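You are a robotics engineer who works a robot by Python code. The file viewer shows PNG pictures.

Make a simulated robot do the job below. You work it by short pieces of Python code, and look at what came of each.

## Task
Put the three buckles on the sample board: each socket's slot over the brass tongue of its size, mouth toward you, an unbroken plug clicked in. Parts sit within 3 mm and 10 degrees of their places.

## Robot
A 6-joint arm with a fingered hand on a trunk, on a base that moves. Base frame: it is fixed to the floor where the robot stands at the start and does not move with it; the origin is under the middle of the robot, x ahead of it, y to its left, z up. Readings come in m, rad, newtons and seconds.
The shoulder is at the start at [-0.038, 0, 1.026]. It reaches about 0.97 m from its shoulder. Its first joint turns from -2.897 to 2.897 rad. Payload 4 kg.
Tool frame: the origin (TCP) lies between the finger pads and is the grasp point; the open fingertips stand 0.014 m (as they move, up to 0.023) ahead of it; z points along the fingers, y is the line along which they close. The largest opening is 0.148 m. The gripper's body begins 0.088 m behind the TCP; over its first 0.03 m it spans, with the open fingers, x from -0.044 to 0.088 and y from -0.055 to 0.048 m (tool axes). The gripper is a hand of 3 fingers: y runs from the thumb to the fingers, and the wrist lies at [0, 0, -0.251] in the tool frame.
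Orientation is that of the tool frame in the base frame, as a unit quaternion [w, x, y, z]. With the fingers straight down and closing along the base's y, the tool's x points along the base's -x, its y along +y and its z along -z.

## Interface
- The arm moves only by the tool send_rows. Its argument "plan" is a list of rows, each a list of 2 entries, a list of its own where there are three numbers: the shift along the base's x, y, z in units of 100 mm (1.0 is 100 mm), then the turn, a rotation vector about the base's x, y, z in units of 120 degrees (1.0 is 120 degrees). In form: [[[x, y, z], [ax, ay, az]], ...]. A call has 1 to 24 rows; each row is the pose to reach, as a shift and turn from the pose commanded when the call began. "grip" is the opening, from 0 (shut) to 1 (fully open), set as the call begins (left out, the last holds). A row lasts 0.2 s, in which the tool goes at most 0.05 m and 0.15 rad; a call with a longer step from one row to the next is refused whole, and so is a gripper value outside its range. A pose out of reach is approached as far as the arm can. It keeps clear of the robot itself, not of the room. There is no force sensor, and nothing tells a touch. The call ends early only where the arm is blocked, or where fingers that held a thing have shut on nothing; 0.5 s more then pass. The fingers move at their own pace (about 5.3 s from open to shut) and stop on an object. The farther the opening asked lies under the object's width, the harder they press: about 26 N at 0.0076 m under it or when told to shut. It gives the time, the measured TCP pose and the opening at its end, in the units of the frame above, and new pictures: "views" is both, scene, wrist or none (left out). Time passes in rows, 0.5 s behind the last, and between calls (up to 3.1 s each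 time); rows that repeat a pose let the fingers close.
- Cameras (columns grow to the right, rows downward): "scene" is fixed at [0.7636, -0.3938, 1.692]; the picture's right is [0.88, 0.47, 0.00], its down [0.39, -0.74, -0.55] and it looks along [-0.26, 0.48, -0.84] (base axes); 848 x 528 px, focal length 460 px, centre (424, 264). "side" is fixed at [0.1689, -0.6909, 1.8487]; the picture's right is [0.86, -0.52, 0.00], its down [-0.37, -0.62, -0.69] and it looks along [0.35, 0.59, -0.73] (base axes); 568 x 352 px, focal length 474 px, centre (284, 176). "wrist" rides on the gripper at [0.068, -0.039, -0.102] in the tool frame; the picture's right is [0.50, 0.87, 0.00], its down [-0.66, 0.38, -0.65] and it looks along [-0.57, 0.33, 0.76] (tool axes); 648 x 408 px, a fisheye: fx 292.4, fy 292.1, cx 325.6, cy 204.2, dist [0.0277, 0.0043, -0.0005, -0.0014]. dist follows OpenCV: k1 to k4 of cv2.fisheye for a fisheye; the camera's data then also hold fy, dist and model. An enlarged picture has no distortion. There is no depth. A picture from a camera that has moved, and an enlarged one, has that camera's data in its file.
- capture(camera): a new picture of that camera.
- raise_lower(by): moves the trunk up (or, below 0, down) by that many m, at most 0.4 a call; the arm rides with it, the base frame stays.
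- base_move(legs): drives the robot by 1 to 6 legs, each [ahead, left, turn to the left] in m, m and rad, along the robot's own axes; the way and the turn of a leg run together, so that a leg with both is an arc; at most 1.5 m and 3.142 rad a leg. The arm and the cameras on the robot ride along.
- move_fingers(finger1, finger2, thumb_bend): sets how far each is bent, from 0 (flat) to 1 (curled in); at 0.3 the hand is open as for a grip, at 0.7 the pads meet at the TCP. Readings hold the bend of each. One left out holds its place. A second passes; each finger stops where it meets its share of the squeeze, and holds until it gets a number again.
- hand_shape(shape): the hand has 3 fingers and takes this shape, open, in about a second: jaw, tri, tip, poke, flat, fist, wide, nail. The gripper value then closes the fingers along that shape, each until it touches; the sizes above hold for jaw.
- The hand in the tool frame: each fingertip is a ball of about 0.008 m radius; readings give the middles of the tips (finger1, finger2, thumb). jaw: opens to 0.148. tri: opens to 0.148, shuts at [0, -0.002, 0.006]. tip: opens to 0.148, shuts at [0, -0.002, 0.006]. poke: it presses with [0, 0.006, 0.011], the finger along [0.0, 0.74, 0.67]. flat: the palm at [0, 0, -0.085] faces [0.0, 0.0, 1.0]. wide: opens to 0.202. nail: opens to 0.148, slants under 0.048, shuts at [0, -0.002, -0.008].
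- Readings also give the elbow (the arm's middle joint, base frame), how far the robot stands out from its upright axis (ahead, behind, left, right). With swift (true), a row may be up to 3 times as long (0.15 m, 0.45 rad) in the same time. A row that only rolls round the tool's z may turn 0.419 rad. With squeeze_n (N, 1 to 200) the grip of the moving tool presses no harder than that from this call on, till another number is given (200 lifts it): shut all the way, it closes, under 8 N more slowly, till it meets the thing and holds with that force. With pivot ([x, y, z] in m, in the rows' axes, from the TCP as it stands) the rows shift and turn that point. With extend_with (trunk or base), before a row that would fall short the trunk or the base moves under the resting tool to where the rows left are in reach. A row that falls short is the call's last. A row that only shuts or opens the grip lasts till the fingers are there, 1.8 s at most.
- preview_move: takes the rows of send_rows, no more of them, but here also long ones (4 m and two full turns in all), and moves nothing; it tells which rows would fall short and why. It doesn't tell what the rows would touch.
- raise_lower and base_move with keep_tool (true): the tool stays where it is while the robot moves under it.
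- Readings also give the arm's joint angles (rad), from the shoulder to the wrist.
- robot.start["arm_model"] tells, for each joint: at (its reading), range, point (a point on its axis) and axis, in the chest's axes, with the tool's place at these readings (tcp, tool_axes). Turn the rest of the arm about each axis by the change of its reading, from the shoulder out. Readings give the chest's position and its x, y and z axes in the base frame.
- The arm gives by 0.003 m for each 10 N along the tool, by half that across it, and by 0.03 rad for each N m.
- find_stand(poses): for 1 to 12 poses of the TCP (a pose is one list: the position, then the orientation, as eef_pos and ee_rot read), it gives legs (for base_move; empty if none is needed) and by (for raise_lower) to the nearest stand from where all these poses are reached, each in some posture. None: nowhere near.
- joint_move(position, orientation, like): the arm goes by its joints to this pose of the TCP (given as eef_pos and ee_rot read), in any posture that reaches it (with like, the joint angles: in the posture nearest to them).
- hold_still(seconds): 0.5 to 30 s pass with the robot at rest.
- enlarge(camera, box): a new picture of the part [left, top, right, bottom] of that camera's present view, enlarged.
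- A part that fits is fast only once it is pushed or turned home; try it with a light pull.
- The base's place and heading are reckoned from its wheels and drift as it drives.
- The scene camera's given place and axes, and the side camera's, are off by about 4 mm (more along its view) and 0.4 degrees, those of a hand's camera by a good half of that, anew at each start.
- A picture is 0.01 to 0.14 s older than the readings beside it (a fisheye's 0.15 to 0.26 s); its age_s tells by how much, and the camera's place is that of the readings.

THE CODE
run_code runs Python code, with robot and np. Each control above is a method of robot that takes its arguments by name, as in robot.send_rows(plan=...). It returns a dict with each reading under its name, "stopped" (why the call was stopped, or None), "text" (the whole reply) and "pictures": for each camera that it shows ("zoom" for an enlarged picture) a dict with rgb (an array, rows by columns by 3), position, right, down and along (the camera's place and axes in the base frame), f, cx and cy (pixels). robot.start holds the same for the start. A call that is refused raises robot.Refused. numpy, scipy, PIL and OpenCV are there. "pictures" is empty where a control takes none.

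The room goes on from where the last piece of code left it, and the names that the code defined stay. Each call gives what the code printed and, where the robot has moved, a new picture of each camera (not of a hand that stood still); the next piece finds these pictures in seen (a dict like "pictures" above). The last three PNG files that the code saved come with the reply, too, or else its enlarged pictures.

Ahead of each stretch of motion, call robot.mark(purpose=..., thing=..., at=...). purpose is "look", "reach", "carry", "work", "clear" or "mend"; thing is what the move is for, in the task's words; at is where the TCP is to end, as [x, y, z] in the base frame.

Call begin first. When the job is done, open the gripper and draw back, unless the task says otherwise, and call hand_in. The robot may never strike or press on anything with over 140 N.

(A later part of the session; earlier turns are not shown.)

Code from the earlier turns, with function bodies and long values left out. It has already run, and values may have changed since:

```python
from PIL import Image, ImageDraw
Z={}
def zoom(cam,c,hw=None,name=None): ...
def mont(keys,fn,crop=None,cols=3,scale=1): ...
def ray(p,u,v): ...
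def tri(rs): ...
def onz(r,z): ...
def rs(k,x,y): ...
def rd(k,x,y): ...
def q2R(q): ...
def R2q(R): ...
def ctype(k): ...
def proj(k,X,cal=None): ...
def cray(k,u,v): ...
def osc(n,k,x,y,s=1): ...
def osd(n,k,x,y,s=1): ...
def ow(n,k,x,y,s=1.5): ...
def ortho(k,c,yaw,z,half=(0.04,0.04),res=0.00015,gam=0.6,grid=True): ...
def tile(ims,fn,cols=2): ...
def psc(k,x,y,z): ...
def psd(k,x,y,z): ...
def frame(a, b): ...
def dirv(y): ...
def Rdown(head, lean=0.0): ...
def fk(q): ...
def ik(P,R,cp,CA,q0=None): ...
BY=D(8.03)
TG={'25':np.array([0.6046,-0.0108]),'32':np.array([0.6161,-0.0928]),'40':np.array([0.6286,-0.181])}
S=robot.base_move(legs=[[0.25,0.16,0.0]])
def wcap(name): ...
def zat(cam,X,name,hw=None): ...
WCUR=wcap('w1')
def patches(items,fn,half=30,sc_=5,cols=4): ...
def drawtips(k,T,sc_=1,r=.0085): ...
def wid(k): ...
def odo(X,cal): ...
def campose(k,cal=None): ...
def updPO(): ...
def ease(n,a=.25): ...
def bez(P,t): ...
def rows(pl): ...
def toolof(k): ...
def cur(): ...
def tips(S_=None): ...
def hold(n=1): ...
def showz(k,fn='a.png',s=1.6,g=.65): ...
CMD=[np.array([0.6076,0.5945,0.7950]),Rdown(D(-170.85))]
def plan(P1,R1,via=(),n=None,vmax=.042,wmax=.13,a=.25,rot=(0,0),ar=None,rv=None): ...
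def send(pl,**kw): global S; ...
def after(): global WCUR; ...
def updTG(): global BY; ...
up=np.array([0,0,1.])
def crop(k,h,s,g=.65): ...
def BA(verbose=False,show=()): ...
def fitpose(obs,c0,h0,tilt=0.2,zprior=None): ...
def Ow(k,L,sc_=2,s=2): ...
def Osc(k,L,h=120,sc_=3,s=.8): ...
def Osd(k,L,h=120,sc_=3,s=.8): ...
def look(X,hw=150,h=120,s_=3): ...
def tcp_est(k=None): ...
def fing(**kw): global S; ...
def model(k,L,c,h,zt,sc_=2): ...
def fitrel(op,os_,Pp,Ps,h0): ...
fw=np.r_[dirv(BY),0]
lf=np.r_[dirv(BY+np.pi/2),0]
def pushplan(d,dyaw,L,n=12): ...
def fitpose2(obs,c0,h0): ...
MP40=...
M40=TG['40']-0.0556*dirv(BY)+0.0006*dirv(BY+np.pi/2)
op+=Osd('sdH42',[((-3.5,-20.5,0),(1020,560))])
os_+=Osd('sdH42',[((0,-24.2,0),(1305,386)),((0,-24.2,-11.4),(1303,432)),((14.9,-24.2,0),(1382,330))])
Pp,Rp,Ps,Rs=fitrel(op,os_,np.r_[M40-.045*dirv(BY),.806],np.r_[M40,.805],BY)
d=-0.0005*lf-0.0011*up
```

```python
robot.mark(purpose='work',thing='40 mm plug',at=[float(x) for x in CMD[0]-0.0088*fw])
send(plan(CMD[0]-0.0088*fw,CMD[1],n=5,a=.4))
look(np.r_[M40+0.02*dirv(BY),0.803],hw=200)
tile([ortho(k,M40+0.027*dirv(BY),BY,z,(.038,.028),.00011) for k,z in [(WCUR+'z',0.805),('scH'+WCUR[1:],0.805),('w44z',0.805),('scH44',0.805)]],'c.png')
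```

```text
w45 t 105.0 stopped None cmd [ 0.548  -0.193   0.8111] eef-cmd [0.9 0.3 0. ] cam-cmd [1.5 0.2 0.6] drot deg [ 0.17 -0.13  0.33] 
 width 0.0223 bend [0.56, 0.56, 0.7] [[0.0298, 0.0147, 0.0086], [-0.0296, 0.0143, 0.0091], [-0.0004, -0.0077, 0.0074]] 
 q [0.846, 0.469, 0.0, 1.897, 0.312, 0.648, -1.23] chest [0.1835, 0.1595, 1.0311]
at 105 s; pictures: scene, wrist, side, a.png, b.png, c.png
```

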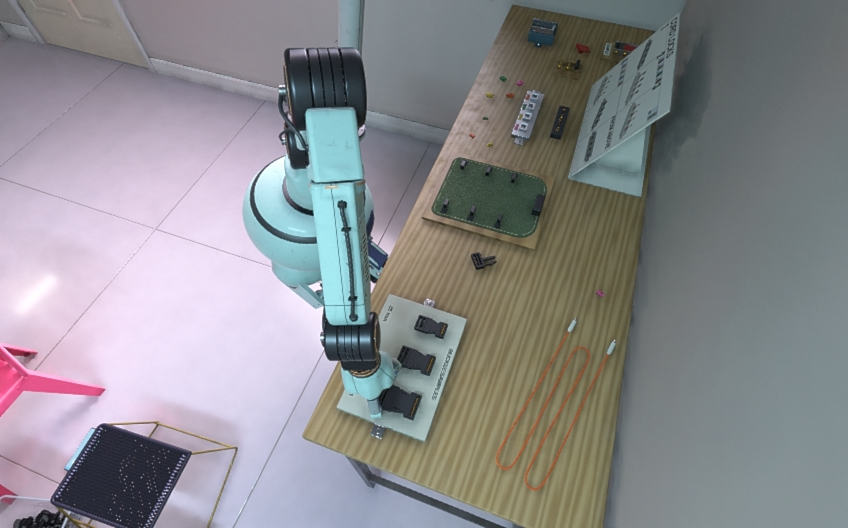

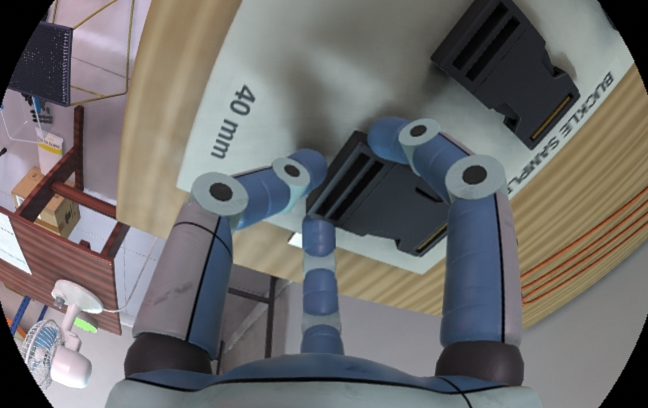

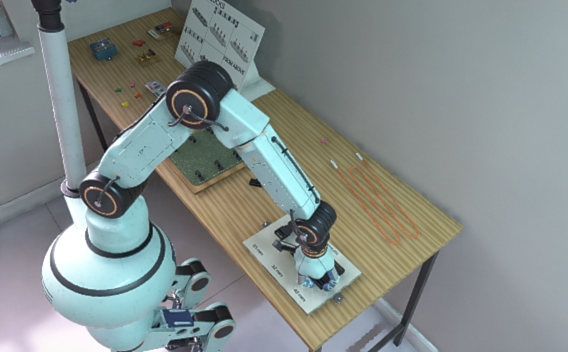

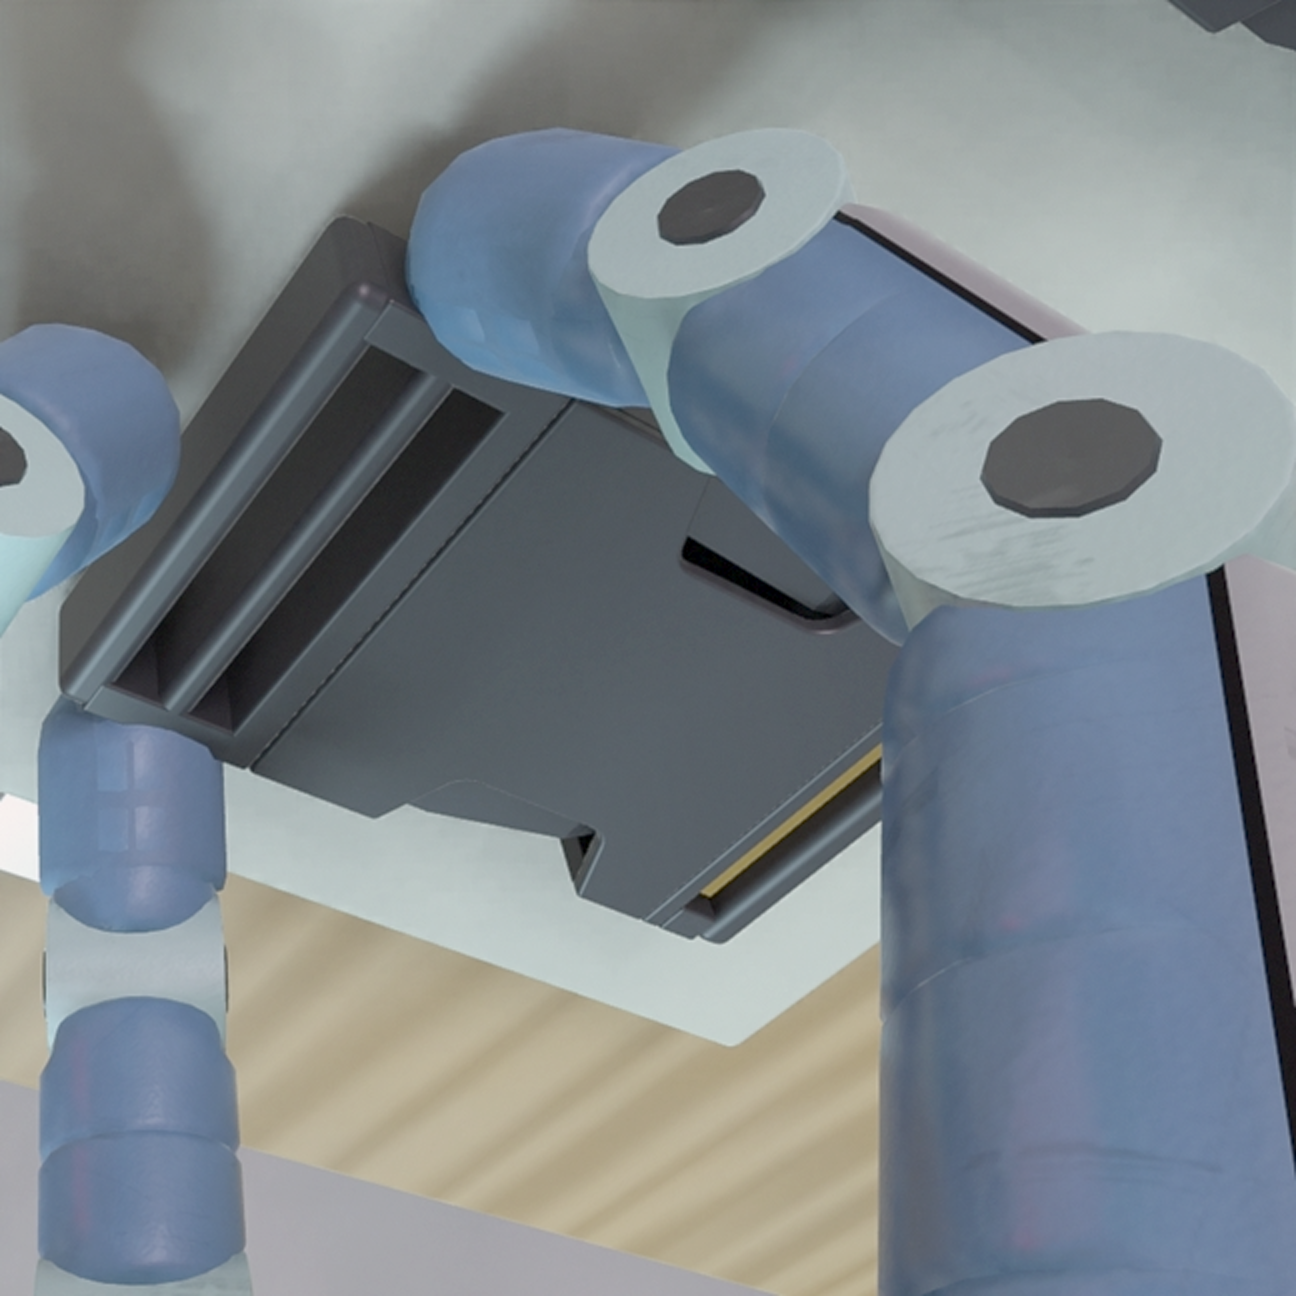

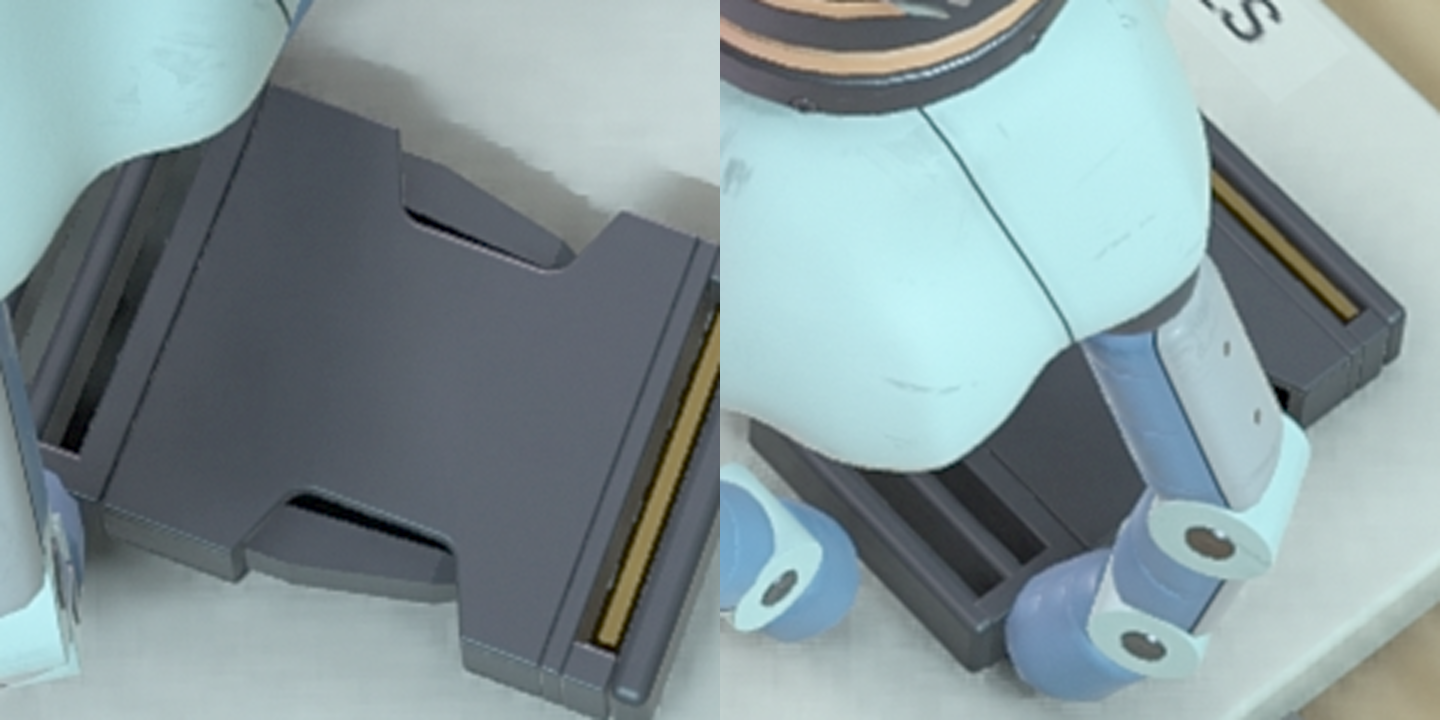

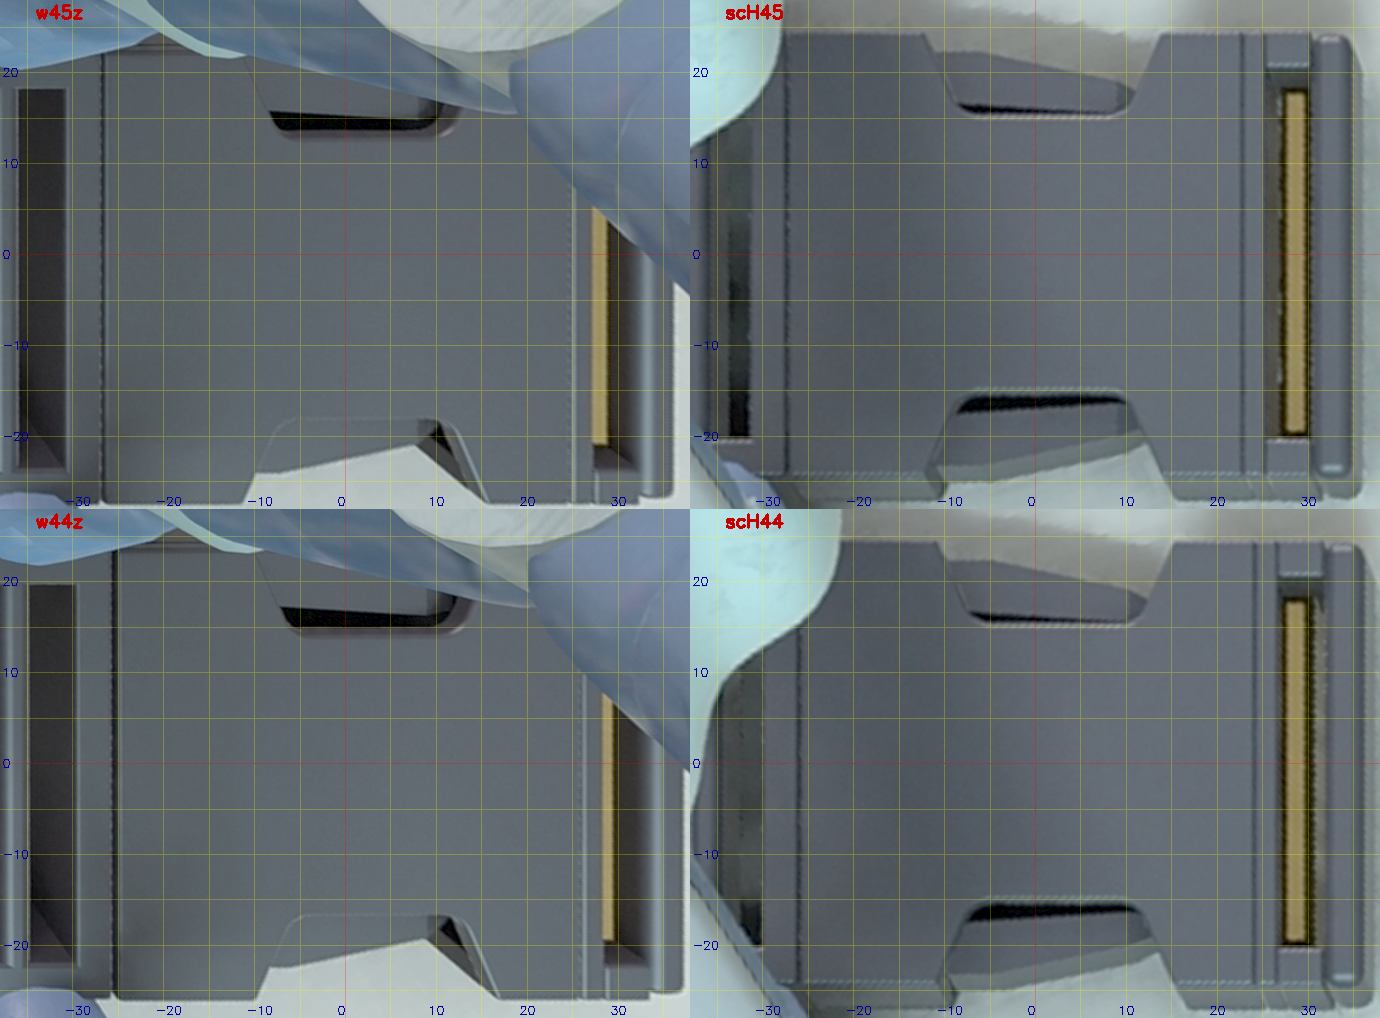

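```python
P0=CMD[0];P1=P0+0.15*up-0.09*fw
pl=plan(P1,CMD[1],via=[P0+.09*up],n=10,a=.4)
t=robot.preview_move(plan=rows(pl))['text'];assert 'every row' in t,t
robot.mark(purpose='clear',thing='40 mm plug',at=[float(x) for x in P1])
send(hold(1),grip=0.47)
assert S['width']>0.06
send(pl,grip=1.0)
for k in TG:
    X=np.r_[TG[k]-.03*dirv(BY),.80];zat('scene',X,'scF'+k);zat('side',X,'sdF'+k)
tile([ortho(cm+'F'+k,TG[k]-.035*dirv(BY),BY,z,(.046,.029),.00014) for k,z in [('25',.8042),('32',.8045),('40',.805)] for cm in ['sc','sd']],'a.png')
p=robot.enlarge(camera='side',box=[240,205,370,295])['pictures']['zoom'];Z['sdend']=p;showz('sdend','b.png',2,.75)
a=robot.capture(camera='scene')['pictures']['scene']['rgb'];b=Z['sc0']['rgb']
Image.fromarray(np.hstack([a[:,280:720],np.clip(np.abs(a.astype(int)-b)[:,280:720]*3,0,255).astype(np.uint8)])).resize((1320,792),Image.BICUBIC).save('c.png')
```

```text
w46 t 106.6 stopped None cmd [ 0.548  -0.193   0.8111] eef-cmd [0.4 0.5 0.8] cam-cmd [-0.3  1.2 -0.5] drot deg [ 0.13 -0.06  0.23] 
 width 0.0704 bend [0.51, 0.51, 0.51] [[0.0377, 0.0205, 0.0056], [-0.0364, 0.0215, 0.0066], [-0.0001, -0.0427, 0.0062]] 
 q [0.846, 0.471, 0.0, 1.901, 0.312, 0.646, -1.232] chest [0.1833, 0.1595, 1.0311]
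w47 t 109.1 stopped None cmd [ 0.4588 -0.205   0.9611] eef-cmd [ 1.1 -0.4 -0.2] cam-cmd [-0.7  0.7 -1.2] drot deg [ 0.16 -0.09  0.26] 
 width 0.1478 bend [0.3, 0.3, 0.3] [[0.0706, 0.0409, 0.0063], [-0.0711, 0.0412, 0.0062], [0.0006, -0.082, 0.0061]] 
 q [1.077, 0.159, 0.0, 1.93, 0.264, 0.965, -1.365] chest [0.1833, 0.1594, 1.0311]
at 109 s; pictures: scene, wrist, side, a.png, b.png, c.png
```

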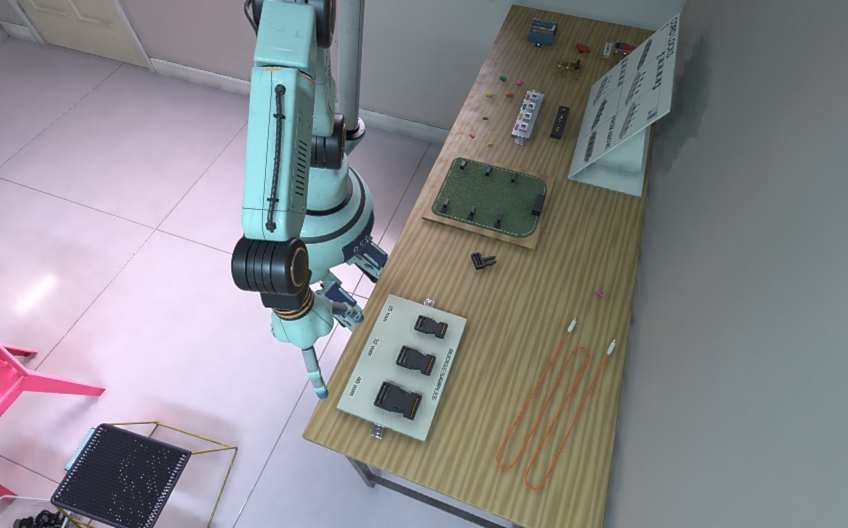

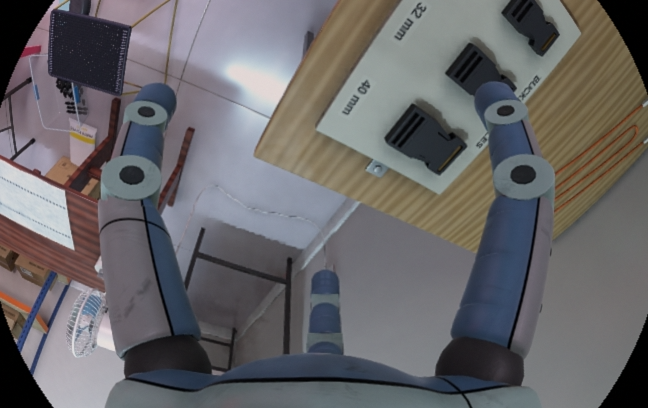

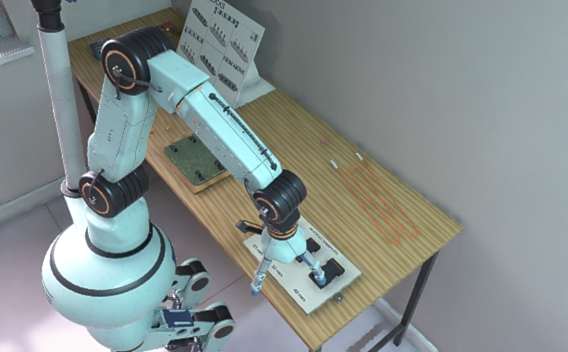

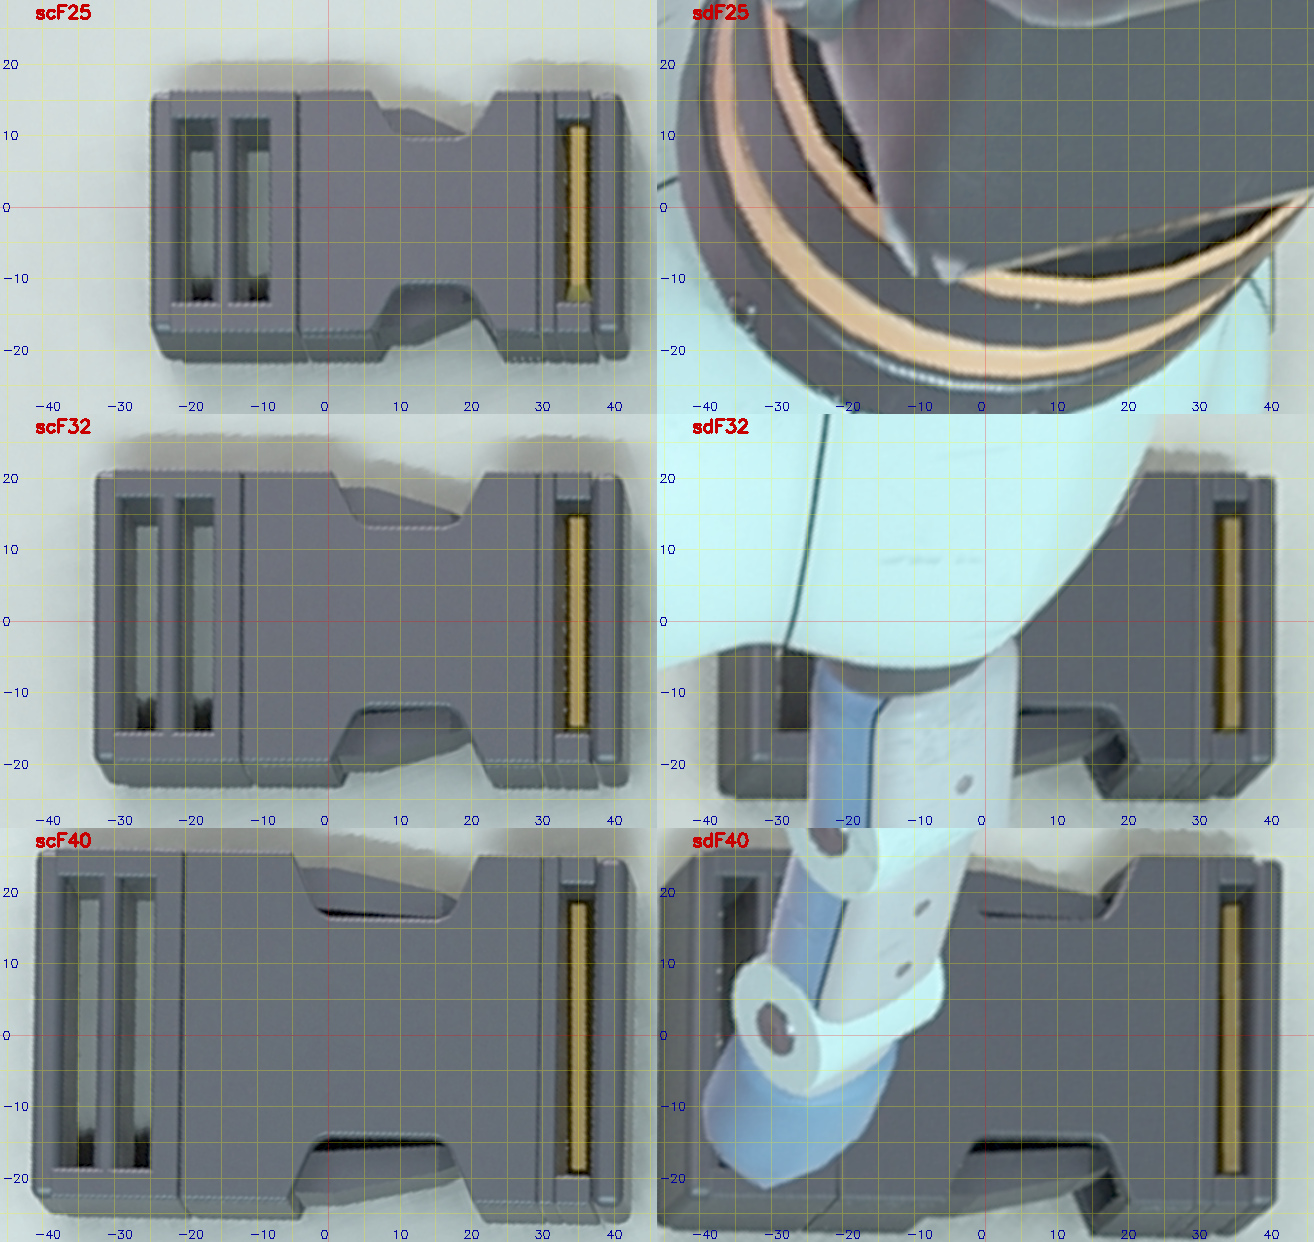

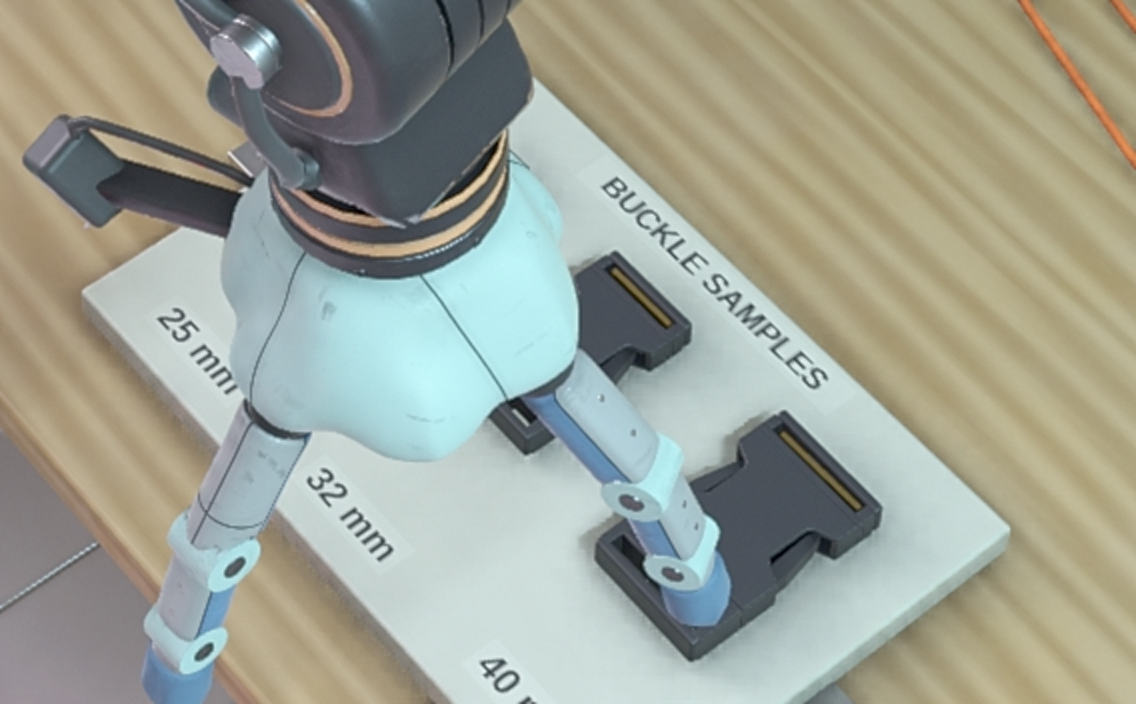

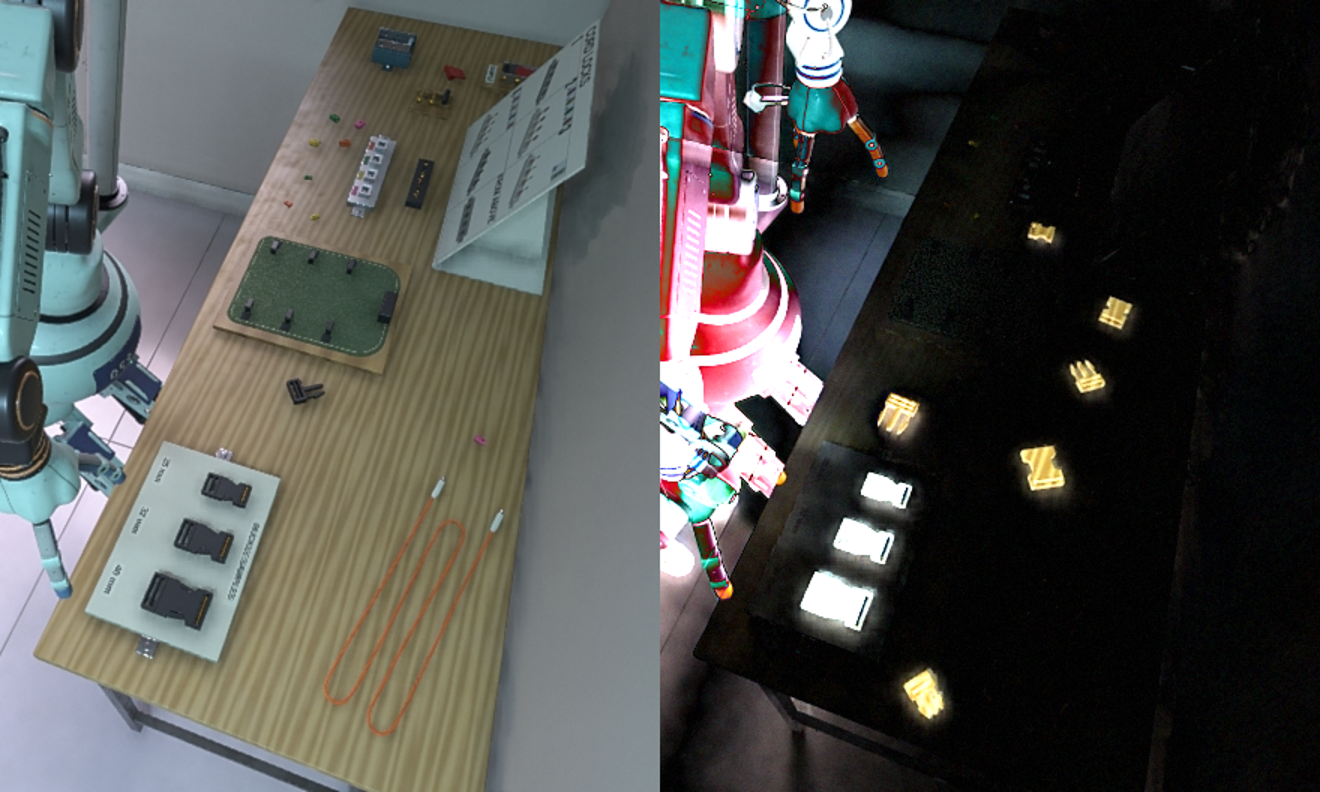

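Request:
hand_in()

```text
Handed in.
```

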